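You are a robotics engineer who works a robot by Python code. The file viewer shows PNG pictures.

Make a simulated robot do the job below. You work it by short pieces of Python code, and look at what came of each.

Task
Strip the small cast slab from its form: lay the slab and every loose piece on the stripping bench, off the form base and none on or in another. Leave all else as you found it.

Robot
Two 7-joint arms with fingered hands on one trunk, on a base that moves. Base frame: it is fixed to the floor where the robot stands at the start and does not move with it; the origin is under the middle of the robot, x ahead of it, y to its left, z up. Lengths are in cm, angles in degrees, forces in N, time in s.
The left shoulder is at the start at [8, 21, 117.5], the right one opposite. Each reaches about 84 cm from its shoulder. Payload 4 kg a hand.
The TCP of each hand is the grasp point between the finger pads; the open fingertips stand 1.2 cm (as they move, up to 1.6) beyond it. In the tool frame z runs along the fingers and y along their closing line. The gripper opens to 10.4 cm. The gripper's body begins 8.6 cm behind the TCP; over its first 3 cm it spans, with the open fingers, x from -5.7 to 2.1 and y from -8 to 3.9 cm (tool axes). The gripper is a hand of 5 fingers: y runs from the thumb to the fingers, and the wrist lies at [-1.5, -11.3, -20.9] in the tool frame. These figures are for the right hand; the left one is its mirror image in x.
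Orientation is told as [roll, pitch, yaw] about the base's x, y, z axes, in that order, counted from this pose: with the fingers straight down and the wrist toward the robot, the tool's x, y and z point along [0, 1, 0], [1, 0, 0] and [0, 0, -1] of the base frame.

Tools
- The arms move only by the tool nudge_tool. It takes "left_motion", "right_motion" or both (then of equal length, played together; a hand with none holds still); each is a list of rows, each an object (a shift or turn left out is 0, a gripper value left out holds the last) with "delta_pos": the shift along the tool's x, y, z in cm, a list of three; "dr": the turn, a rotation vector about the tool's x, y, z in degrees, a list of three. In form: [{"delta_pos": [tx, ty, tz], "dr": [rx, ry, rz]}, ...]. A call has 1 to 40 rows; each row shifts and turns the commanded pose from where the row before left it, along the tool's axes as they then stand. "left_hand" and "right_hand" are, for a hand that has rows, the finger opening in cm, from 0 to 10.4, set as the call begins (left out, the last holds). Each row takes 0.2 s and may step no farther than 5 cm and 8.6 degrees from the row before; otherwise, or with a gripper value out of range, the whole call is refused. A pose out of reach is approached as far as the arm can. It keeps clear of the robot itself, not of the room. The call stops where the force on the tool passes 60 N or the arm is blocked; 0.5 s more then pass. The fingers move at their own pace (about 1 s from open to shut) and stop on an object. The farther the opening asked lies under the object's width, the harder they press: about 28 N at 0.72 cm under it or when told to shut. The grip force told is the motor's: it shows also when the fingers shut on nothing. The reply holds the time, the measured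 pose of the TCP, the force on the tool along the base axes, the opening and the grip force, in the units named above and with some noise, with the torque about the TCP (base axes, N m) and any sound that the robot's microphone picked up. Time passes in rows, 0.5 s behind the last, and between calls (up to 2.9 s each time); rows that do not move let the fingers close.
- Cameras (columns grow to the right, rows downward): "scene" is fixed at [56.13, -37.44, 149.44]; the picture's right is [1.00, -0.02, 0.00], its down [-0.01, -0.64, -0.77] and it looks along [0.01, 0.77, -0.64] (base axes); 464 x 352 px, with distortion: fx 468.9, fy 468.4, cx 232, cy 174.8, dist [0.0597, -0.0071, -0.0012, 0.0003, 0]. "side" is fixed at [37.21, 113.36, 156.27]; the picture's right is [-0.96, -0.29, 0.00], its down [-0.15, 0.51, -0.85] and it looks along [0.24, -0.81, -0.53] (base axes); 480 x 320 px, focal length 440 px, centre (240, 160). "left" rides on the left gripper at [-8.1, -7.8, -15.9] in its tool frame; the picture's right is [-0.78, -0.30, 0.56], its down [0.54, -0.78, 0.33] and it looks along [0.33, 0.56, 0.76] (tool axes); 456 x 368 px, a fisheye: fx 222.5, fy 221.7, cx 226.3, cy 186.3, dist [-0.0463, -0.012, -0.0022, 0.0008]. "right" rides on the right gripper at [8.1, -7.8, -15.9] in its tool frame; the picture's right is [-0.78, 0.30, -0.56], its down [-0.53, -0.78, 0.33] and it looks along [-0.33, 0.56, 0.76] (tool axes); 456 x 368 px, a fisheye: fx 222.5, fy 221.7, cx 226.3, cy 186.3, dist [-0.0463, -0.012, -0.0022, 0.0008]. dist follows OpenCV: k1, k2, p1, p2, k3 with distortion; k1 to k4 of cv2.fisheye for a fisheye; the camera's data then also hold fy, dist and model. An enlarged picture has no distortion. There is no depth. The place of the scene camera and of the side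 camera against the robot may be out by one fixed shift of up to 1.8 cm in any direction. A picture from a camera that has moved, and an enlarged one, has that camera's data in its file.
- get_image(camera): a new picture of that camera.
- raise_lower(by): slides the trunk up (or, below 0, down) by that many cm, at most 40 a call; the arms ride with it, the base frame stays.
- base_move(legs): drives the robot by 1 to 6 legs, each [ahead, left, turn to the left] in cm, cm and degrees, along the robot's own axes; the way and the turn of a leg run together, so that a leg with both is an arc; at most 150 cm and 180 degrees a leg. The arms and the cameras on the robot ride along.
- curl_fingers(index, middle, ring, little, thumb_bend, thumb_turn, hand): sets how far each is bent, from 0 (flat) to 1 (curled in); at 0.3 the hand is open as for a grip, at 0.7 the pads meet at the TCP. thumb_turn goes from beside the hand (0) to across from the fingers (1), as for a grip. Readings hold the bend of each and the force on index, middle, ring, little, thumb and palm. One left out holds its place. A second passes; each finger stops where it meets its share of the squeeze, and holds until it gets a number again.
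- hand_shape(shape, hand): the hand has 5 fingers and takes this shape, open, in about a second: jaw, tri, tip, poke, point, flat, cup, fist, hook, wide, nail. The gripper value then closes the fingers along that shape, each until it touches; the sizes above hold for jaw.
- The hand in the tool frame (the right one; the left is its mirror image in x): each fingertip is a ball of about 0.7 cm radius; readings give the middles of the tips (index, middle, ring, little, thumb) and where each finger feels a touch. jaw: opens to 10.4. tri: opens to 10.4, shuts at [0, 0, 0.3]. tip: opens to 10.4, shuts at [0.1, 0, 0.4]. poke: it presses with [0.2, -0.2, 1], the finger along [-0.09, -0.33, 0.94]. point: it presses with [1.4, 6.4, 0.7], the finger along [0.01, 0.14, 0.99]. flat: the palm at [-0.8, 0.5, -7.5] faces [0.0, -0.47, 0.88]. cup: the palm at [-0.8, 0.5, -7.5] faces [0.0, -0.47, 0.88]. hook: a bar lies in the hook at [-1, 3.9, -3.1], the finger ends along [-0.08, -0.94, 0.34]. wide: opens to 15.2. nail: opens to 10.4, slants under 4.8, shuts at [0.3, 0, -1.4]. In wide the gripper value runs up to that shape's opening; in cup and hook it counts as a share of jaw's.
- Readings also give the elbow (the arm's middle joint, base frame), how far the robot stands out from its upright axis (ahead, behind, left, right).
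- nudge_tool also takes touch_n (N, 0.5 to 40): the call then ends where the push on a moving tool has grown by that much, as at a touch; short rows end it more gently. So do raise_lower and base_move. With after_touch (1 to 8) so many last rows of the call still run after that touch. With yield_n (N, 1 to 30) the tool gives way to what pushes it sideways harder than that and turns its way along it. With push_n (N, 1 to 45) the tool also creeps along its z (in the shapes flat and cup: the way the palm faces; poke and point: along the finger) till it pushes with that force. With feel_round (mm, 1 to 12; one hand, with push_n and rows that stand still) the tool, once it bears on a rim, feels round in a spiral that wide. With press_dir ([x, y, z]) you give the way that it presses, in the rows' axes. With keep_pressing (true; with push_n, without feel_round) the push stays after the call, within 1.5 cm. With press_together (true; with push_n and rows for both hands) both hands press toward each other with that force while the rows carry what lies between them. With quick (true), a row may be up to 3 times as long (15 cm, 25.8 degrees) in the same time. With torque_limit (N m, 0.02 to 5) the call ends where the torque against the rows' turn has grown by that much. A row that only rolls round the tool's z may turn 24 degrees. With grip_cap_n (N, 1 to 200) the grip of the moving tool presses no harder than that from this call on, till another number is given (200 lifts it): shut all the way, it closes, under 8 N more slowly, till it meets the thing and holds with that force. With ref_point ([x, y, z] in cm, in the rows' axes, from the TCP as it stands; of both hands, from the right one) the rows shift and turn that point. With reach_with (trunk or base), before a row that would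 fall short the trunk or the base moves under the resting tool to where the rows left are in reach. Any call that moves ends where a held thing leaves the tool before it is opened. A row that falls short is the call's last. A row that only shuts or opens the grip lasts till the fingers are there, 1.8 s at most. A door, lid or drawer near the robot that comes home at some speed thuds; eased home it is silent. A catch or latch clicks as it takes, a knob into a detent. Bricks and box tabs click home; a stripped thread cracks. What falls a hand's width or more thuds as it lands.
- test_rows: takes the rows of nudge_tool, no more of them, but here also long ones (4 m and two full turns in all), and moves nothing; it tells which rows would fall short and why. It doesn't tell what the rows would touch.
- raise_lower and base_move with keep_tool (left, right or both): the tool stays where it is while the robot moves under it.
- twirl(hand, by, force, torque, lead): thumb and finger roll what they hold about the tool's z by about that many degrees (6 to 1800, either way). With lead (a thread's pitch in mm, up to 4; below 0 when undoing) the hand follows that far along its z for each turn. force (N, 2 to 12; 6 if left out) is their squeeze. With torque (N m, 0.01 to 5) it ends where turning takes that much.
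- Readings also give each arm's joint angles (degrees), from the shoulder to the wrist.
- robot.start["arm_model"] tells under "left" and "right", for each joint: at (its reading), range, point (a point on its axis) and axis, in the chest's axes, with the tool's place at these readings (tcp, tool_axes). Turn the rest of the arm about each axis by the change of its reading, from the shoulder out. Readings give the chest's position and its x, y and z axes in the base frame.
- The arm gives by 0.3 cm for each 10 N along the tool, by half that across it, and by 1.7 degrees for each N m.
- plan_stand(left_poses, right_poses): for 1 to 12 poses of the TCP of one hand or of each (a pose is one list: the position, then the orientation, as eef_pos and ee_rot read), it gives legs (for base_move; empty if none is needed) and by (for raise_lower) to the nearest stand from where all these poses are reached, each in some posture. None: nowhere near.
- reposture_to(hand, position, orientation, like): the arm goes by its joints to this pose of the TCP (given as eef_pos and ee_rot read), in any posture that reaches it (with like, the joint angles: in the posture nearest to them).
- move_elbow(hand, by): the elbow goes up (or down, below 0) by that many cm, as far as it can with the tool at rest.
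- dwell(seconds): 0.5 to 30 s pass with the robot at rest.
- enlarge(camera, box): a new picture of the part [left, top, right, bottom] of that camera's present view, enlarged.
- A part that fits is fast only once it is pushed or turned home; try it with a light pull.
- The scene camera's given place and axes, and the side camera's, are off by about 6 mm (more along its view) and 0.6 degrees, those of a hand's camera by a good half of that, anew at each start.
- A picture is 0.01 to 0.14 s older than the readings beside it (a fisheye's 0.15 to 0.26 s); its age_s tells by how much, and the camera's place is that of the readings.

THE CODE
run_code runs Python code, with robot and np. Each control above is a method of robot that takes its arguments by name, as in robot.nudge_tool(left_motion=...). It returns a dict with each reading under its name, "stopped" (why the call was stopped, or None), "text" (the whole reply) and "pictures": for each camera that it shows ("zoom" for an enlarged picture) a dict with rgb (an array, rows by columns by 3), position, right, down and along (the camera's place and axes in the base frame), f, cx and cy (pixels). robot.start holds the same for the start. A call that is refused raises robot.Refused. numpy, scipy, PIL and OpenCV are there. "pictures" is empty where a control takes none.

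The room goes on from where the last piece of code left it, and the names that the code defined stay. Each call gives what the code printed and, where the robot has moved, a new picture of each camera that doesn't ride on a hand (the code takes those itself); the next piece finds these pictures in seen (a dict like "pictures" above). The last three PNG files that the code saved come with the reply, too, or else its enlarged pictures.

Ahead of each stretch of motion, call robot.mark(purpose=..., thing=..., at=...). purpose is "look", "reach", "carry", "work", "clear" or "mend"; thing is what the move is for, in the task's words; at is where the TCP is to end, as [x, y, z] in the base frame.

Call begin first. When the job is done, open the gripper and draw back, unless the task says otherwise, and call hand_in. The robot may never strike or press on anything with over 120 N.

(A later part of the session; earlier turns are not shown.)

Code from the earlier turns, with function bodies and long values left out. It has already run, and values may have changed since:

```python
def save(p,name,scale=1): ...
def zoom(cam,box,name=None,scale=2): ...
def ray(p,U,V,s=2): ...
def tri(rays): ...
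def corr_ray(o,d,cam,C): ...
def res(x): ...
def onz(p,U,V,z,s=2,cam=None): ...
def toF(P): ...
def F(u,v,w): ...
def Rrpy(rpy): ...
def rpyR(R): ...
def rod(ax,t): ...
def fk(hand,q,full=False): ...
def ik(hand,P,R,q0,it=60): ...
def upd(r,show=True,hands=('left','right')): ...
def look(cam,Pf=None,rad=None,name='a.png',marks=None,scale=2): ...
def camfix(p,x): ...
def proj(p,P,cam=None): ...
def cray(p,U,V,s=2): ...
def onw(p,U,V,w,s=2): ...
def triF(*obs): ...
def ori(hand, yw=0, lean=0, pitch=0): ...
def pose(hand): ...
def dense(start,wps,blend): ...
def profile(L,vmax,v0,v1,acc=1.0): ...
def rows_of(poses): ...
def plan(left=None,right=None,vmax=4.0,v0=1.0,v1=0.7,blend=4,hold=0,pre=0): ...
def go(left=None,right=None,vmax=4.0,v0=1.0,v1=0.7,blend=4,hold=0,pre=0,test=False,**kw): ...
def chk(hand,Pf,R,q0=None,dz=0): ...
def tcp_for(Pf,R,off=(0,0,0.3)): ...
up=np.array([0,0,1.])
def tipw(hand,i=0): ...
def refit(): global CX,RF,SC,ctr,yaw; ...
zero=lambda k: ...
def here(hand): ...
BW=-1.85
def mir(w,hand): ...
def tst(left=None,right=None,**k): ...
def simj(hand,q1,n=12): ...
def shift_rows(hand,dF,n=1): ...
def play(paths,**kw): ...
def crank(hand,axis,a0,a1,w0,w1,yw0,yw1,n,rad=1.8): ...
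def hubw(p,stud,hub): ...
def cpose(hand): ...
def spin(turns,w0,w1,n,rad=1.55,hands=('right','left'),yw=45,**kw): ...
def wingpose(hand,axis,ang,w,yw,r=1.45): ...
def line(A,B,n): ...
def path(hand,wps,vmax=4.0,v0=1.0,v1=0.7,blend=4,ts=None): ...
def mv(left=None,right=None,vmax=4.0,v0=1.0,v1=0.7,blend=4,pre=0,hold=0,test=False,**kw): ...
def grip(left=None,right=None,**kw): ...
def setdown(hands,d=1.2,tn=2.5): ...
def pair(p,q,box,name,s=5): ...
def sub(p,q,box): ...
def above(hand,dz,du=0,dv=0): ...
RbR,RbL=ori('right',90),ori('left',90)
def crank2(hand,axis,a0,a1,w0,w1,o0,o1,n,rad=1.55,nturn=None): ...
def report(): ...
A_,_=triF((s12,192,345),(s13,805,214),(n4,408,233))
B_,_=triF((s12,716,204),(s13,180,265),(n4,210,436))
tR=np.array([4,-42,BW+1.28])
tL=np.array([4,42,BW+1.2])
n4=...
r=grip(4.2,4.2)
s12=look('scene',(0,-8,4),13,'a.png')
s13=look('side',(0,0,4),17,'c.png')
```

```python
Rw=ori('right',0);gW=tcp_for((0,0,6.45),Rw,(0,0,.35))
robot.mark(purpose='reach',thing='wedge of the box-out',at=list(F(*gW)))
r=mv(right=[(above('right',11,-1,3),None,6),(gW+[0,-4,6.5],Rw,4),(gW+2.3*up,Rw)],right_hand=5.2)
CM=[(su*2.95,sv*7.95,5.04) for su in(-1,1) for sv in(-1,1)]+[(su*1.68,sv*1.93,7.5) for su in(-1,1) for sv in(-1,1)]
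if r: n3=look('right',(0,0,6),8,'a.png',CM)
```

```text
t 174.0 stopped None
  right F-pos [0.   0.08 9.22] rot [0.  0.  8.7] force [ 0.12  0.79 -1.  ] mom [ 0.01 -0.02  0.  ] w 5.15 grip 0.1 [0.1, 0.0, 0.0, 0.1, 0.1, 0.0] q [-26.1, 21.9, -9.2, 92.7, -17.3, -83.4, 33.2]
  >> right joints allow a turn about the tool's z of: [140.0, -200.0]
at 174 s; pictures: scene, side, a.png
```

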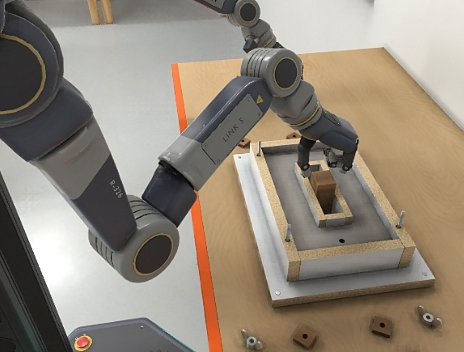

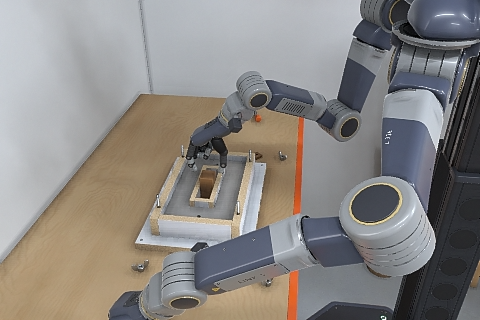

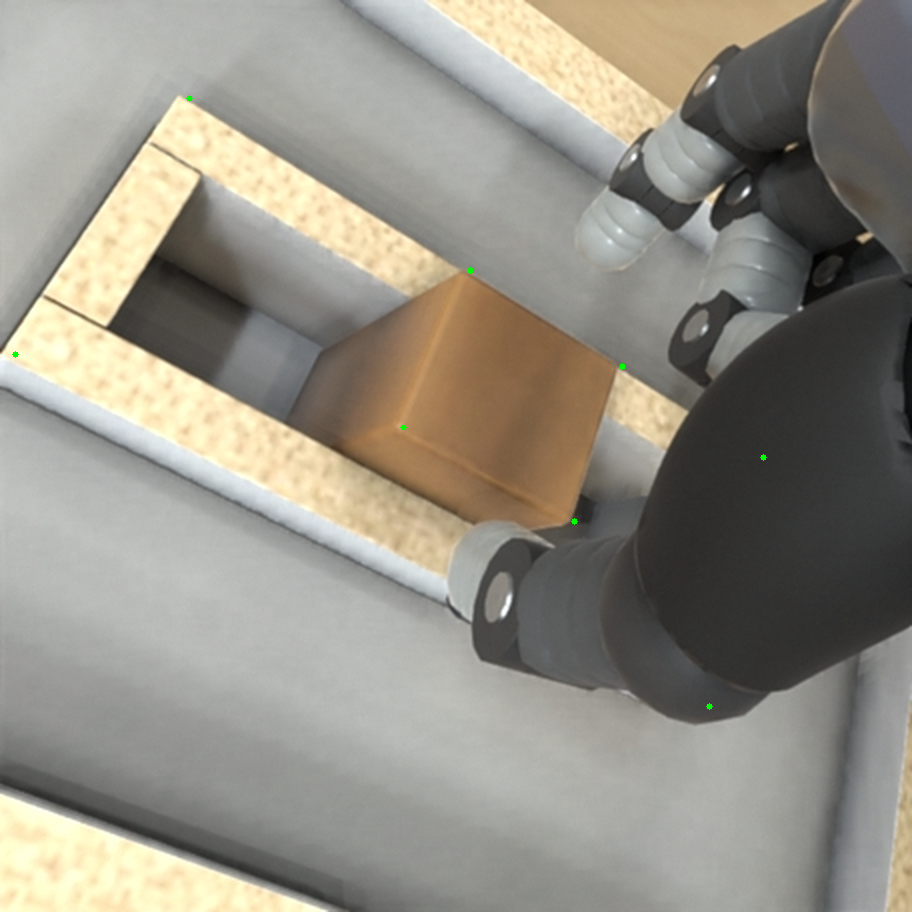

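```python
gW=tcp_for((-0.05,0.05,6.4),Rw,(0,0,.35))
r=mv(None,[(gW,Rw)],vmax=0.9,v0=.9,v1=.5)
r=grip(None,0.0,grip_cap_n=200);print(r['right_fingertips'])
if r['right_finger_force']>10 and r['right_width']>2:
    robot.mark(purpose='work',thing='wedge of the box-out',at=list(F(*above('right',6.5))))
    r=mv(None,[(above('right',6.5),)],vmax=0.5,v0=.3,v1=.5,touch_n=22)
s12=look('scene',(0,0,8),10,'a.png');s13=look('side',(0,0,8),10,'b.png');n3=look('right',(0,0,6),8,'c.png',CM)
```

```text
t 174.9 stopped None
  right F-pos [-0.06  0.01  6.77] rot [0.  0.  8.7] force [-0.34 -0.25 -0.1 ] mom [-0.01  0.    0.02] w 5.15 grip 0.1 [0.0, 0.1, 0.0, 0.1, 0.0, 0.0] q [-26.0, 19.8, -9.3, 90.4, -17.8, -79.2, 34.5]
  >> right joints allow a turn about the tool's z of: [140.0, -190.0]
t 176.4 stopped None
  right F-pos [-0.09 -0.06  6.72] rot [0.  0.1 8.7] force [-1.69 -1.76  0.2 ] mom [-0.02  0.01 -0.13] w 3.2 grip 28.2 [18.7, 0.0, 0.1, 0.0, 19.8, 0.1] q [-26.0, 19.7, -9.3, 90.3, -17.9, -79.1, 34.6]
  >> right joints allow a turn about the tool's z of: [140.0, -190.0]
[[0.14, 2.31, 0.42], [-0.8, -0.26, -5.01], [-2.53, -0.71, -5.7], [-3.57, -0.82, -6.29], [0.02, -2.05, 0.31]]
t 179.7 stopped None
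  right F-pos [-0.12 -0.11 13.31] rot [0.  0.  8.7] force [-0.31  1.26 -1.  ] mom [-0.02 -0.04 -0.04] w 2.64 grip 27.7 [26.6, 0.0, 0.0, 0.0, 26.6, 0.0] q [-26.3, 25.8, -9.0, 96.4, -16.6, -90.5, 31.0]
  >> right joints allow a turn about the tool's z of: [150.0, -210.0] | heard: pop
at 180 s; pictures: scene, side, a.png, b.png, c.png
```

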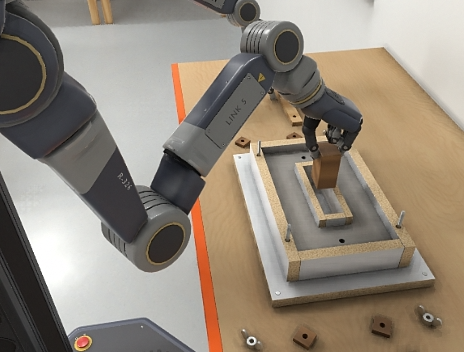

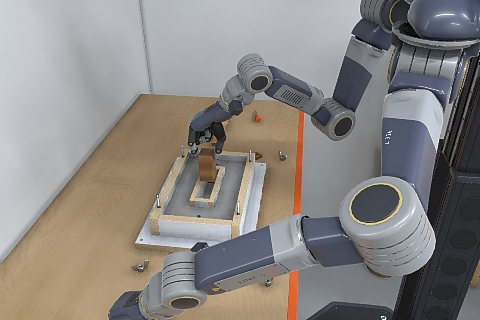

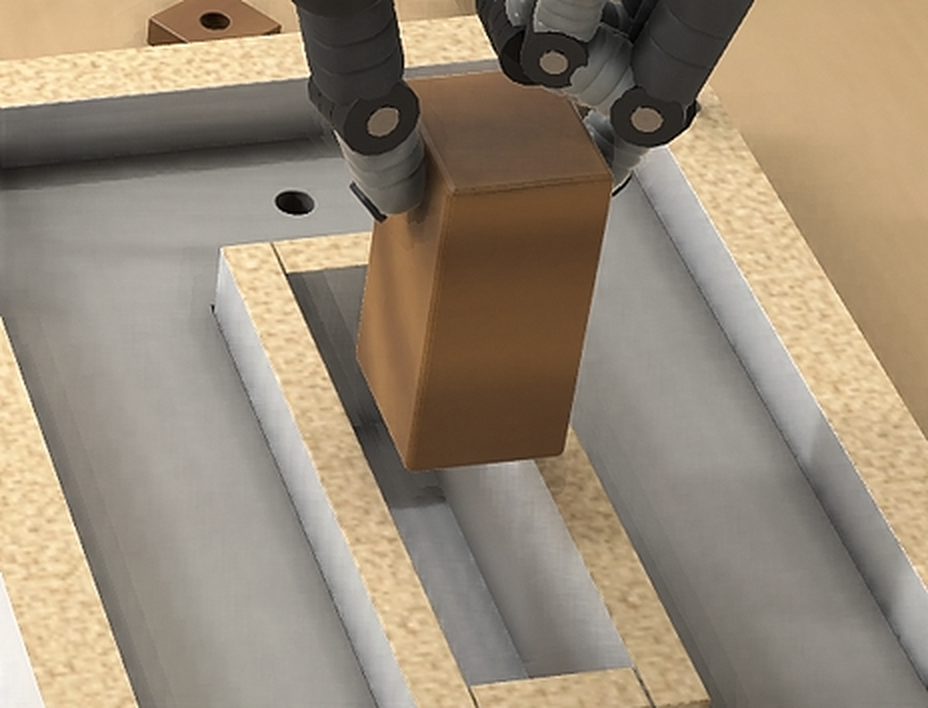

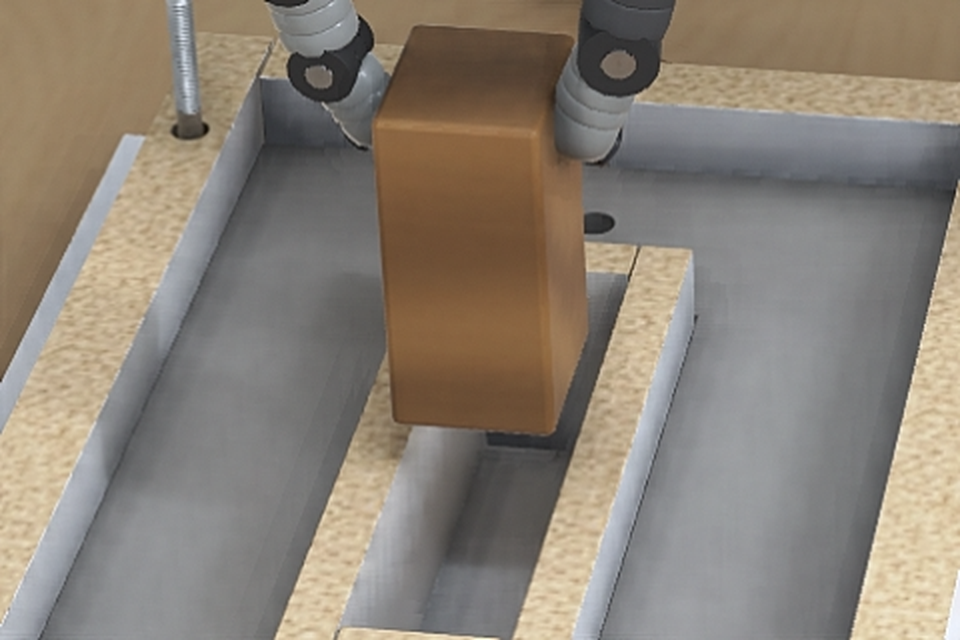

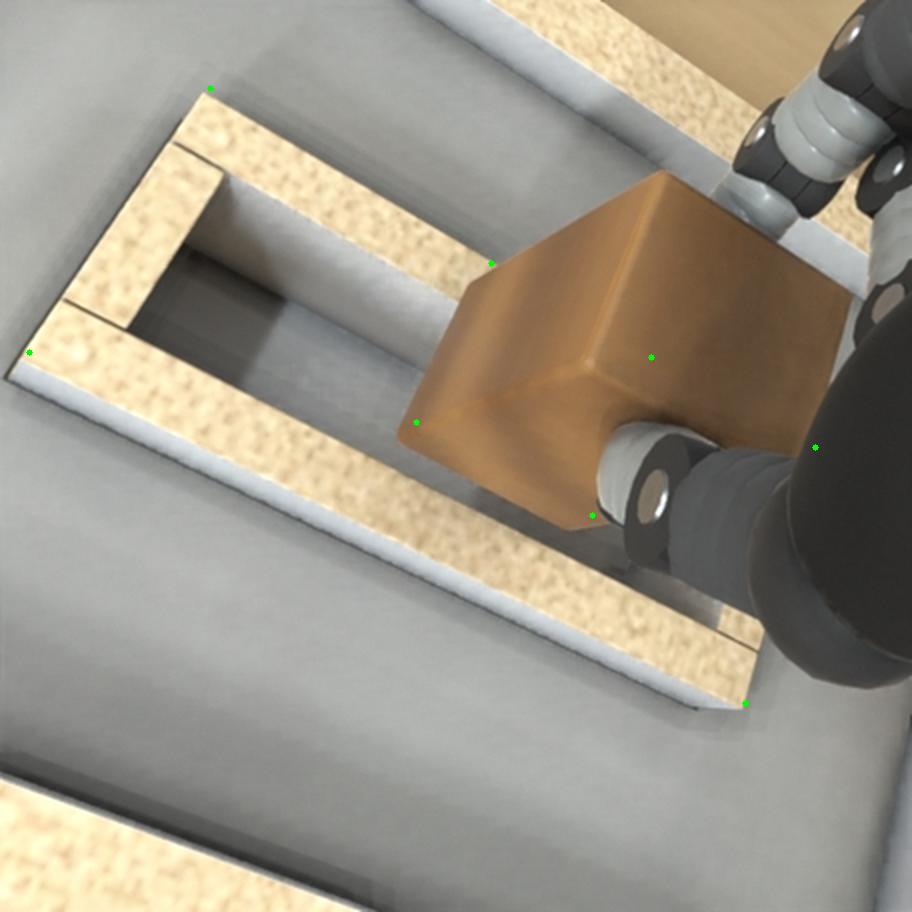

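```python
tR=np.array([-16.5,-35,BW+6.75]);eL=tcp_for((0,7.37,4.25),RbL,(0,0,.35));eR=tcp_for((0,-7.37,4.25),RbR,(0,0,.35))
robot.mark(purpose='carry',thing='wedge of the box-out',at=list(F(*tR)))
wl=[(above('left',10,-1,-3),ori('left',25),5),(eL+[0,5,7.5],ori('left',85),4),(eL+2.3*up,RbL)]
wr=[((-2,-8,16.5),None,5),((-16,-34,14),ori('right',15),6),(tR+0.6*up,ori('right',15))]
r=mv(wl,wr,v1=0.5)
if r:
    r=setdown(['right'],0.8,2.5)
    n3=look('right',tR-4*up,9,'a.png');n4=look('left',(0,7.4,5),6,'b.png',CM)
```

```text
t 183.8 stopped None
  left F-pos [0.33 7.44 6.95] rot [  0.   -0.4 -81. ] force [-0.02 -0.1  -0.5 ] mom [0.01 0.02 0.01] w 3.98 grip 0.1 [0.0, 0.0, 0.0, 0.0, 0.1, 0.0] q [35.5, 72.9, -102.3, 72.1, 112.2, -53.0, -66.3]
  right F-pos [-16.3  -35.22   5.41] rot [ 0.   0.  23.8] force [-0.6  -0.62 -0.5 ] mom [0.01 0.01 0.03] w 2.64 grip 28.3 [26.4, 0.1, 0.0, 0.1, 26.4, 0.1] q [19.5, -6.2, 30.2, 114.3, 35.9, -90.0, -57.6]
  >> left joints allow a turn about the tool's z of: [110.0, -30.0] | right joints allow a turn about the tool's z of: [120.0, -30.0]
t 185.2 stopped stopped in row 3 (right hand): the force on the tool changed by as much as was asked; the commanded pose now lies on the row's line, as far along as the tool got
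  right F-pos [-16.24 -35.06   4.91] rot [ 0.   0.  23.8] force [0.52 0.12 0.5 ] mom [ 0.01 -0.04 -0.01] w 2.64 grip 28.0 [26.5, 0.1, 0.0, 0.0, 26.5, 0.0] q [19.3, -6.9, 29.9, 113.6, 36.0, -88.6, -57.9]
  >> right joints allow a turn about the tool's z of: [120.0, -40.0] | stopped in row 3 (right hand): the force on the tool changed by as much as was asked; the commanded pose now lies on the row's line, as far along as the tool got
at 185 s; pictures: scene, side, a.png, b.png
```

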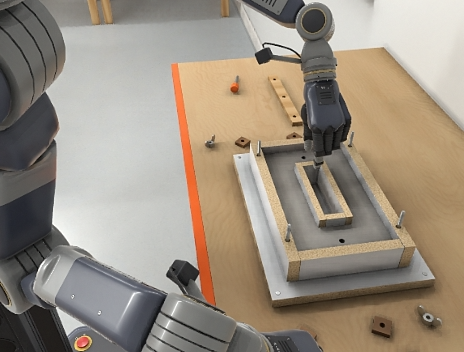

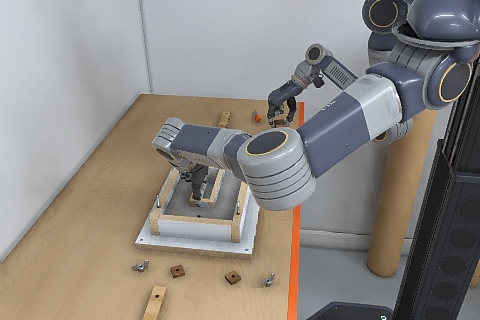

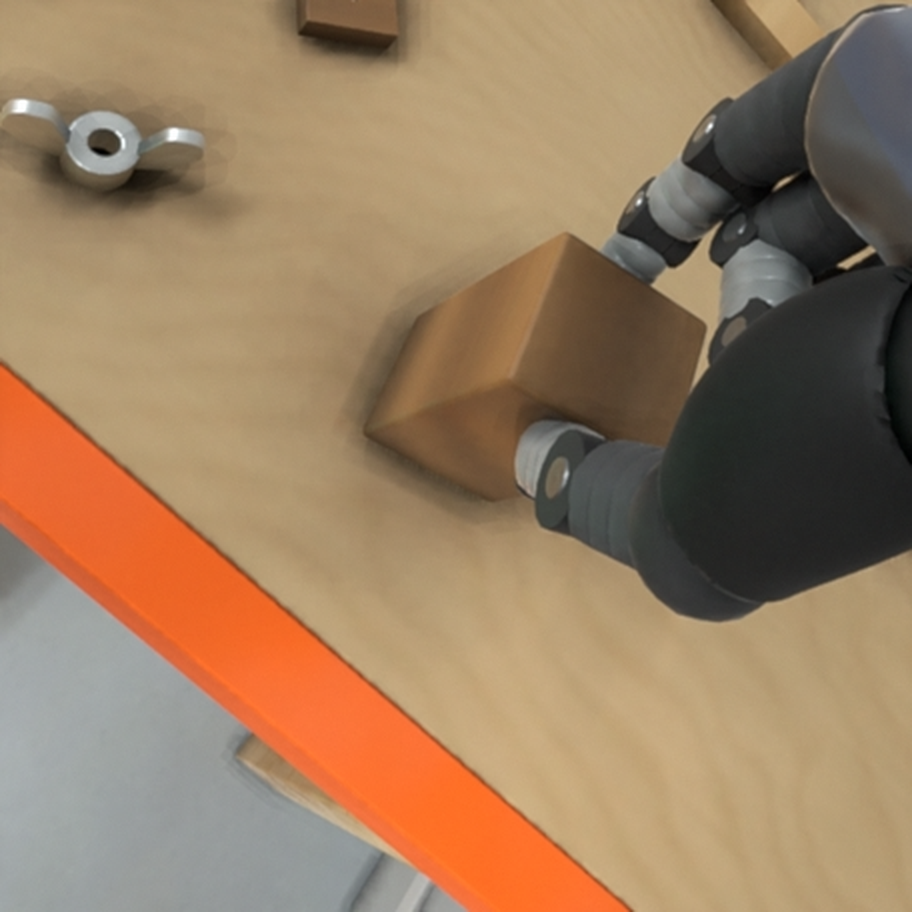

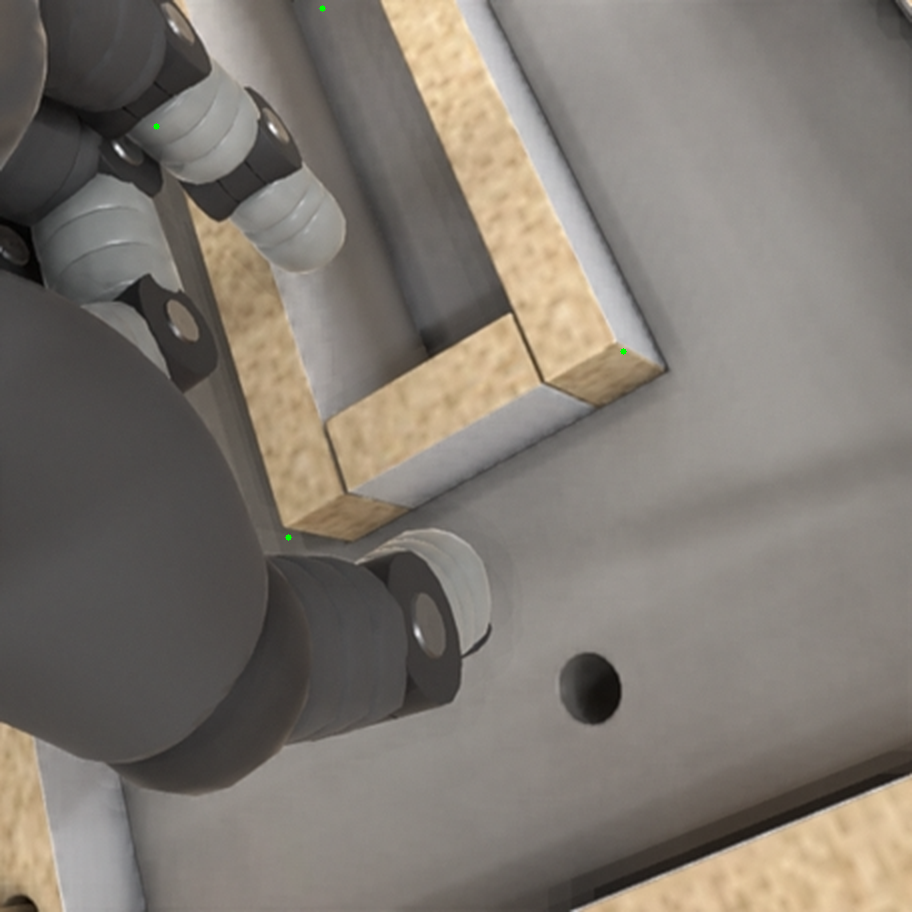

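```python
robot.mark(purpose='clear',thing='wedge of the box-out',at=list(F(*above('right',5))))
r=grip(2.8,4.8)
robot.mark(purpose='reach',thing='end boards of the box-out',at=list(F(*eR)))
r=mv(None,[(above('right',8,1,1),None,4),(eR+[-1,-6,8],ori('right',80),4),(eR+2.3*up,RbR)])
if r: n3=look('right',(0,-7.4,5),6,'a.png',CM);s12=look('side',(-16,-35,2),10,'b.png')
```

```text
t 186.8 stopped None
  left F-pos [0.2  7.45 7.06] rot [  0.   -0.4 -81. ] force [-0.26 -0.36 -0.3 ] mom [-0.02  0.03  0.01] w 2.58 grip 0.0 [0.1, 0.1, 0.0, 0.0, 0.0, 0.0] q [35.6, 72.9, -102.3, 72.2, 112.2, -53.0, -66.3]
  right F-pos [-16.24 -35.03   4.87] rot [ 0.  -0.1 23.8] force [ 0.36 -0.26  0.4 ] mom [ 0.01 -0.    0.01] w 4.83 grip 0.0 [0.0, 0.1, 0.0, 0.0, 0.0, 0.0] q [19.3, -7.0, 29.8, 113.5, 36.0, -88.4, -57.9]
  >> left joints allow a turn about the tool's z of: [120.0, -30.0] | right joints allow a turn about the tool's z of: [120.0, -40.0]
t 190.3 stopped None
  right F-pos [-0.46 -7.28  6.62] rot [ 0.1  0.  98.9] force [0.11 0.08 0.3 ] mom [-0.01  0.    0.  ] w 4.83 grip 0.1 [0.1, 0.0, 0.1, 0.0, 0.1, 0.0] q [-5.2, 31.7, 2.4, 73.8, 36.2, -100.5, -78.3]
  >> right joints allow a turn about the tool's z of: [250.0, -120.0]
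at 190 s; pictures: scene, side, a.png, b.png
```

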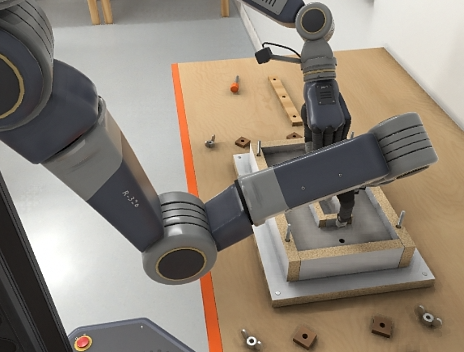

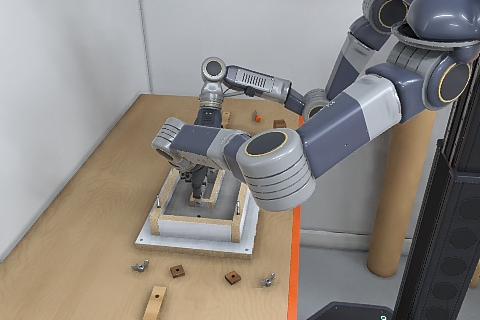

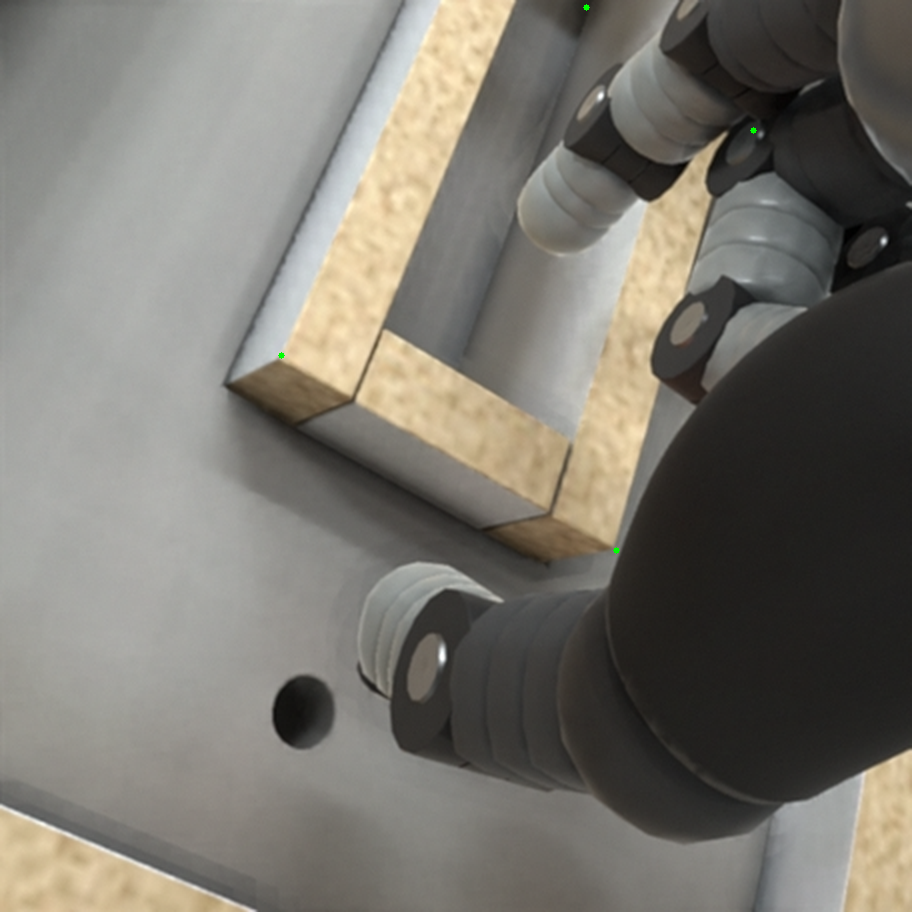

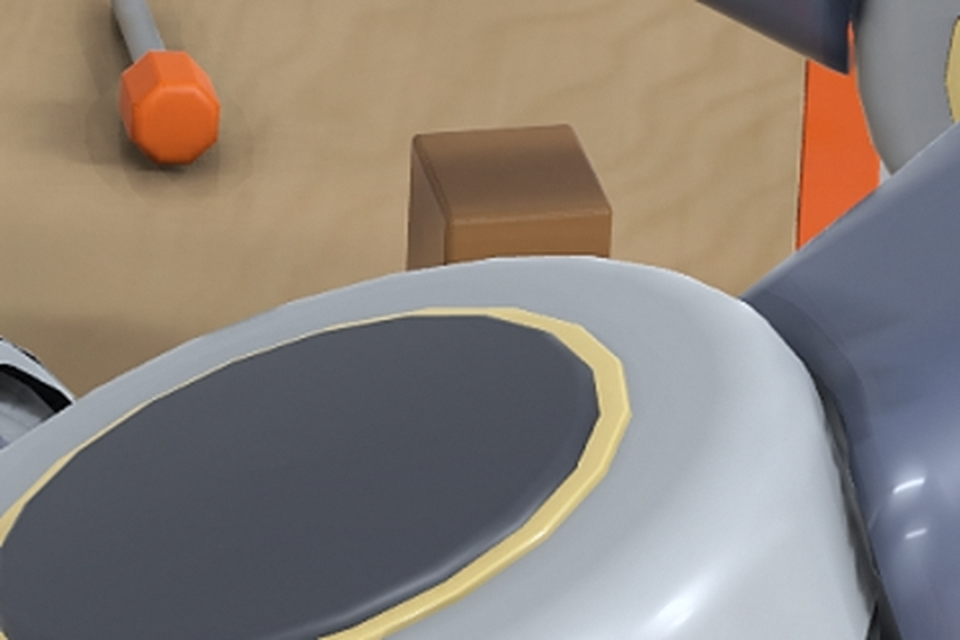

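```python
cR=np.mean([onw(n3,*q,5.03) for q in((385,330),(570,445),(550,512),(355,400))],0);cL=np.mean([onw(n4,*q,5.03) for q in((327,422),(511,314),(543,381),(347,491))],0);print(cR,cL)
eR=tcp_for((cR[0],cR[1],4.22),RbR,(0,0,.35));eL=tcp_for((cL[0],cL[1],4.22),RbL,(0,0,.35))
r=mv([(eL,RbL)],[(eR,RbR)],vmax=0.6,v0=.6,v1=.4,touch_n=4,right_hand=2.8)
if r and r['stopped'] is None:
    r=grip(0.0,0.0,grip_cap_n=22);print(r['right_fingertips'],r['left_fingertips'])
    robot.mark(purpose='work',thing='end boards of the box-out',at=list(F(*above('right',0,0,1))))
    r=mv([(above('left',0.1,0,-1.0),)],[(above('right',0.1,0,1.0),)],vmax=0.25,v0=.25,v1=.25,touch_n=15)
n3=look('right',(0,-7.4,4),5,'a.png',CM);n4=look('left',(0,7.4,4),5,'b.png',CM);s12=look('scene',(0,-7.4,4),6,'c.png',CM)
```

```text
[-0.01 -7.41  5.03] [0.02 7.2  5.03]
t 191.7 stopped None
  left F-pos [0.   7.37 4.42] rot [  0.   -0.4 -81. ] force [-0.24  0.44  0.  ] mom [-0.03 -0.03  0.  ] w 2.58 grip 0.2 [0.0, 0.0, 0.0, 0.0, 0.1, 0.0] q [35.1, 69.8, -102.9, 70.2, 110.7, -51.7, -68.1]
  right F-pos [ 0.17 -7.56  4.81] rot [ 0.1 -0.1 98.8] force [ 0.5  -0.68  0.4 ] mom [-0.01 -0.02  0.01] w 2.68 grip 0.1 [0.1, 0.1, 0.0, 0.1, 0.1, 0.0] q [-4.7, 31.3, 2.4, 70.5, 36.0, -97.7, -80.9]
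  >> left joints allow a turn about the tool's z of: [110.0, -30.0] | right joints allow a turn about the tool's z of: [250.0, -110.0]
t 193.4 stopped None
  left F-pos [0.   7.37 4.44] rot [  0.   -0.4 -81. ] force [ 0.29 -0.75  0.  ] mom [0.   0.01 0.  ] w 0.41 grip 22.2 [22.2, 0.0, 0.0, 0.1, 21.5, 0.0] q [35.1, 69.8, -102.9, 70.2, 110.7, -51.7, -68.1]
  right F-pos [ 0.07 -7.58  4.82] rot [ 0.  -0.1 98.8] force [-0.95  1.06 -0.2 ] mom [ 0.03 -0.02  0.01] w 0.71 grip 22.5 [21.1, 0.0, 0.0, 0.0, 20.0, 0.0] q [-4.7, 31.2, 2.4, 70.6, 36.1, -97.6, -80.9]
  >> left joints allow a turn about the tool's z of: [110.0, -30.0] | right joints allow a turn about the tool's z of: [250.0, -110.0]
[[0.14, 0.98, 0.33], [-0.94, -0.37, -5.29], [-2.41, -0.68, -6.09], [-3.53, -0.76, -6.7], [0.03, -0.99, 0.2]] [[-0.18, 0.83, 0.39], [0.87, -0.35, -5.54], [2.49, -0.54, -6.33], [3.57, -0.66, -6.77], [0.08, -1.11, 0.31]]
t 194.9 stopped None
  left F-pos [0.18 6.27 4.63] rot [ -0.1  -0.4 -81. ] force [-2.27  1.06  0.6 ] mom [-0.01  0.04  0.03] w 0.42 grip 21.7 [21.9, 0.0, 0.1, 0.0, 22.6, 0.0] q [33.4, 69.7, -102.5, 69.6, 110.2, -51.4, -67.0]
  right F-pos [ 0.13 -6.5   4.8 ] rot [-0.2  0.1 98.8] force [ 1.62 -0.65  0.5 ] mom [0.   0.03 0.  ] w 0.62 grip 22.1 [20.5, 0.1, 0.1, 0.0, 20.8, 0.1] q [-5.8, 31.1, 2.1, 70.6, 36.0, -96.8, -79.8]
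  >> left joints allow a turn about the tool's z of: [110.0, -20.0] | right joints allow a turn about the tool's z of: [250.0, -110.0]
at 195 s; pictures: scene, side, a.png, b.png, c.png
```

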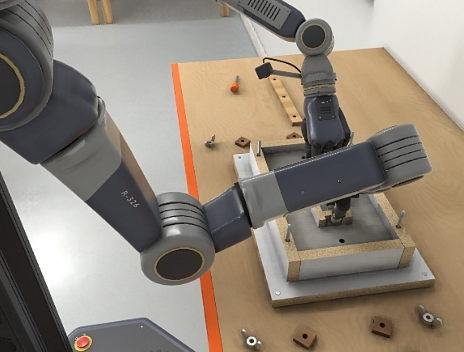

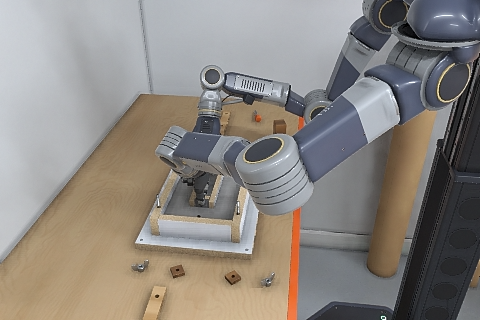

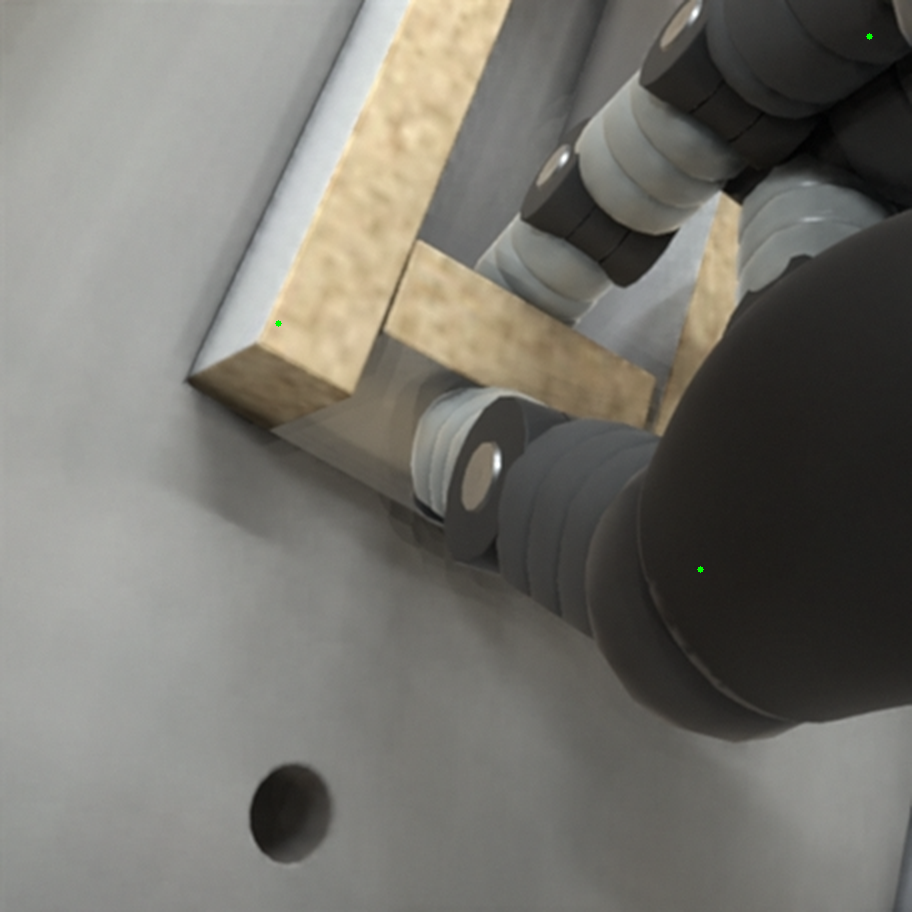

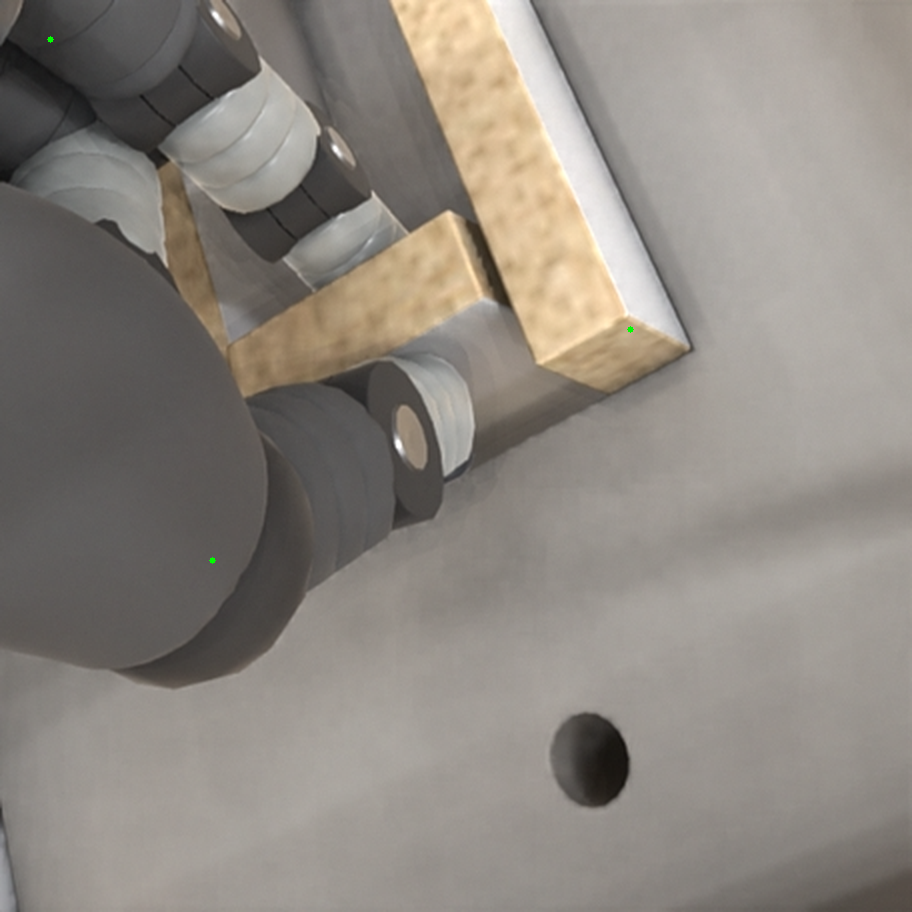

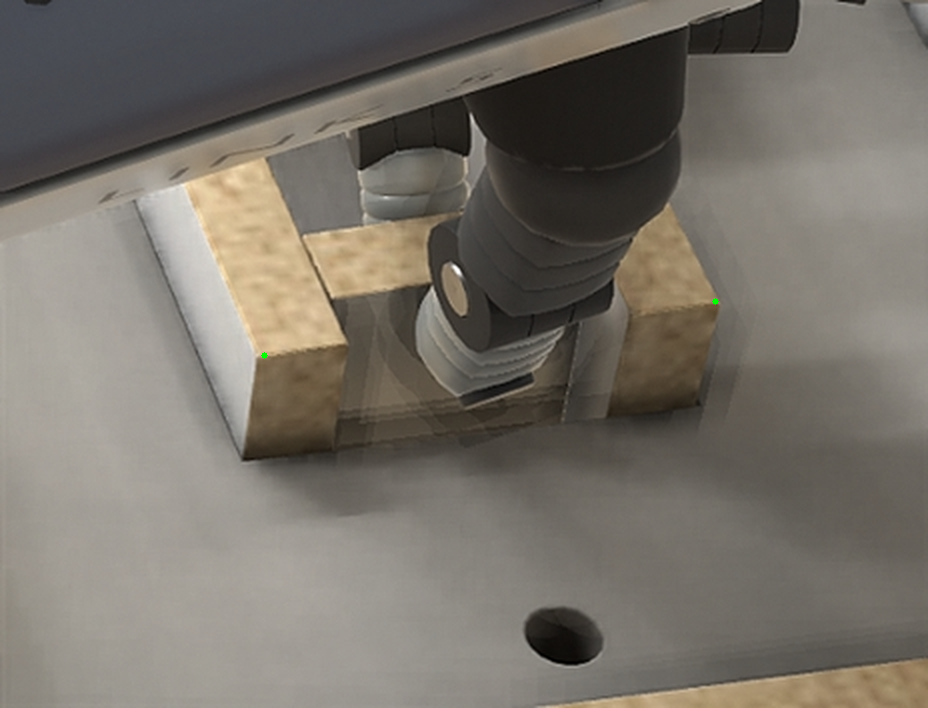

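```python
robot.mark(purpose='work',thing='end boards of the box-out',at=list(F(*above('right',6.5))))
r=mv([(above('left',6.5),)],[(above('right',6.5),)],vmax=0.5,v0=.3,v1=.5,touch_n=9)
n3=look('right',(0,-6.4,8),7,'a.png',CM);n4=look('left',(0,6.4,8),7,'b.png',CM);s12=look('side',(0,3,7),9,'c.png')
```

```text
t 198.3 stopped None
  left F-pos [ 0.09  6.15 11.18] rot [  0.   -0.4 -81. ] force [ 0.56  0.32 -0.4 ] mom [ 0.01 -0.01  0.02] w 0.42 grip 22.5 [22.1, 0.0, 0.0, 0.1, 22.1, 0.0] q [35.2, 78.2, -100.5, 76.7, 113.3, -54.3, -60.5]
  right F-pos [ 0.12 -6.5  11.41] rot [-0.1  0.1 98.8] force [ 0.13  0.18 -1.1 ] mom [ 0.01 -0.02  0.01] w 0.62 grip 21.9 [20.6, 0.0, 0.1, 0.0, 20.6, 0.0] q [-6.0, 35.8, 2.2, 77.4, 37.2, -105.9, -72.7]
  >> left joints allow a turn about the tool's z of: [120.0, -30.0] | right joints allow a turn about the tool's z of: [260.0, -120.0]
at 198 s; pictures: scene, side, a.png, b.png, c.png
```

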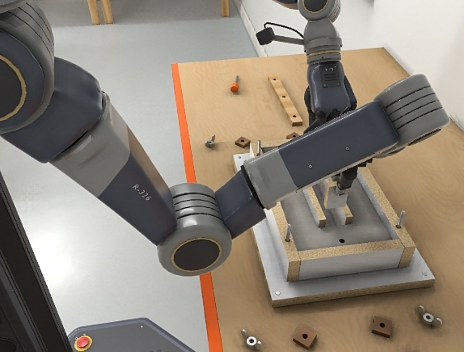

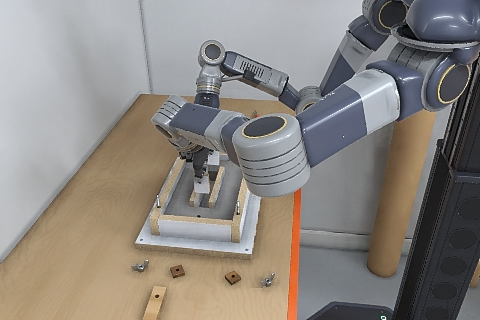

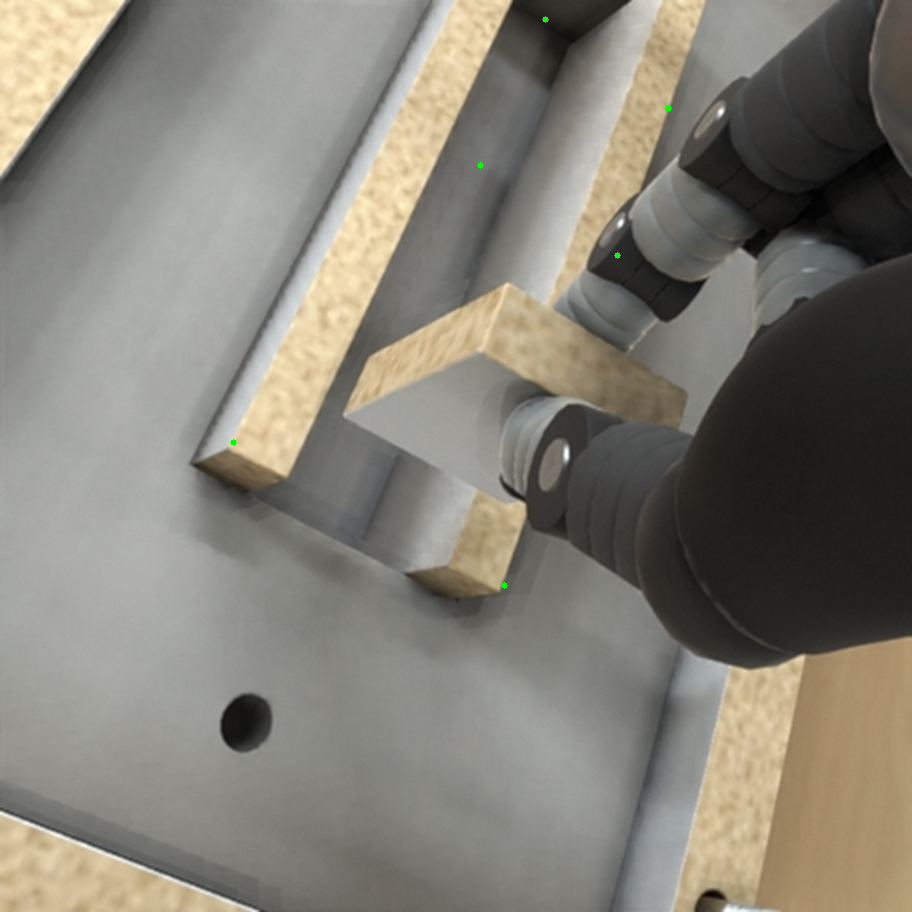

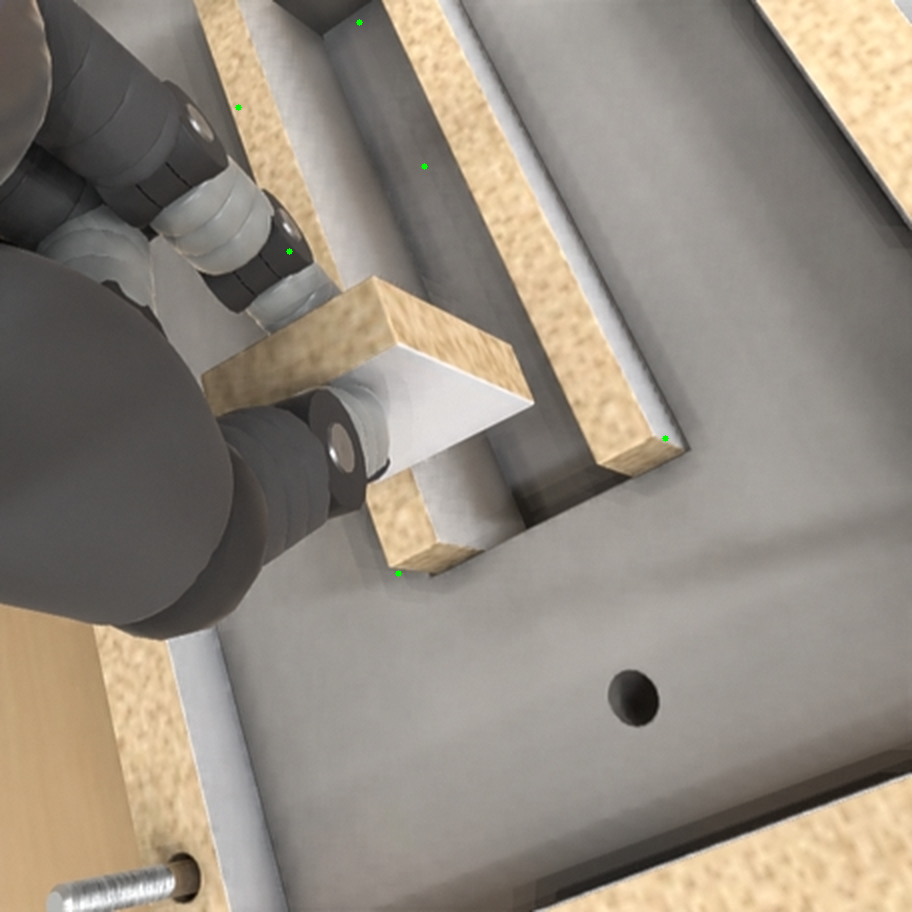

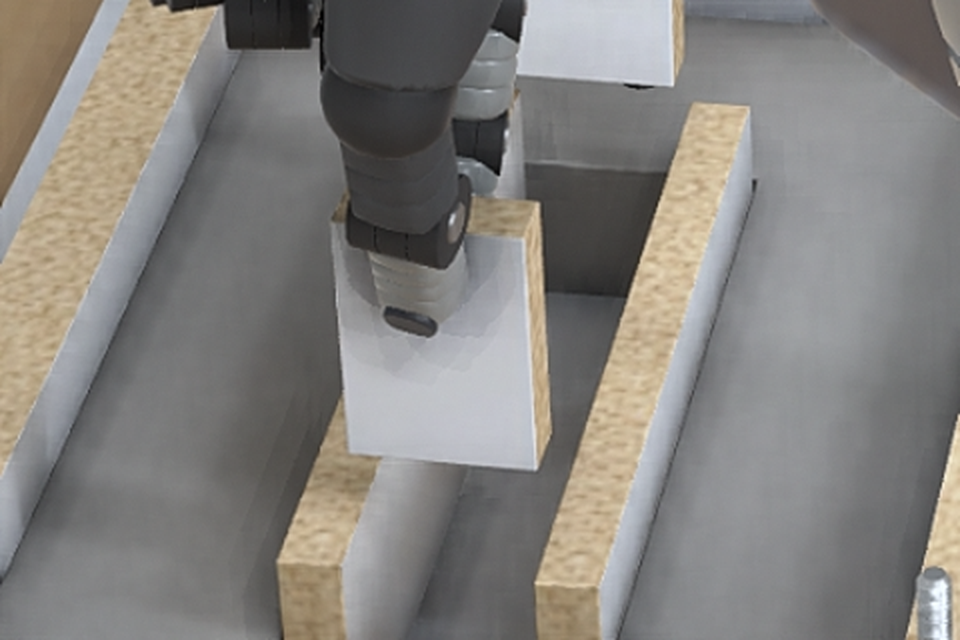

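```python
T_,_=triF((s12,525,237),(n4,398,343));B_,_=triF((s12,537,469),(n4,534,403));print('L',T_,B_,B_-T_,here('left'))
print('L far',onw(s12,332,222,T_[2]),onw(s12,349,452,B_[2]))
l4=look('left',(0,-6.4,8),6,'a.png');s14=look('scene',(0,-6.4,8),7,'b.png')
```

```text
L [-1.67  6.81 11.64] [-1.66  6.82  6.63] [ 0.02  0.01 -5.01] [ 0.09  6.15 11.18]
L far [ 1.58  6.89 11.64] [1.61 6.81 6.63]
at 198 s; pictures: a.png, b.png
```

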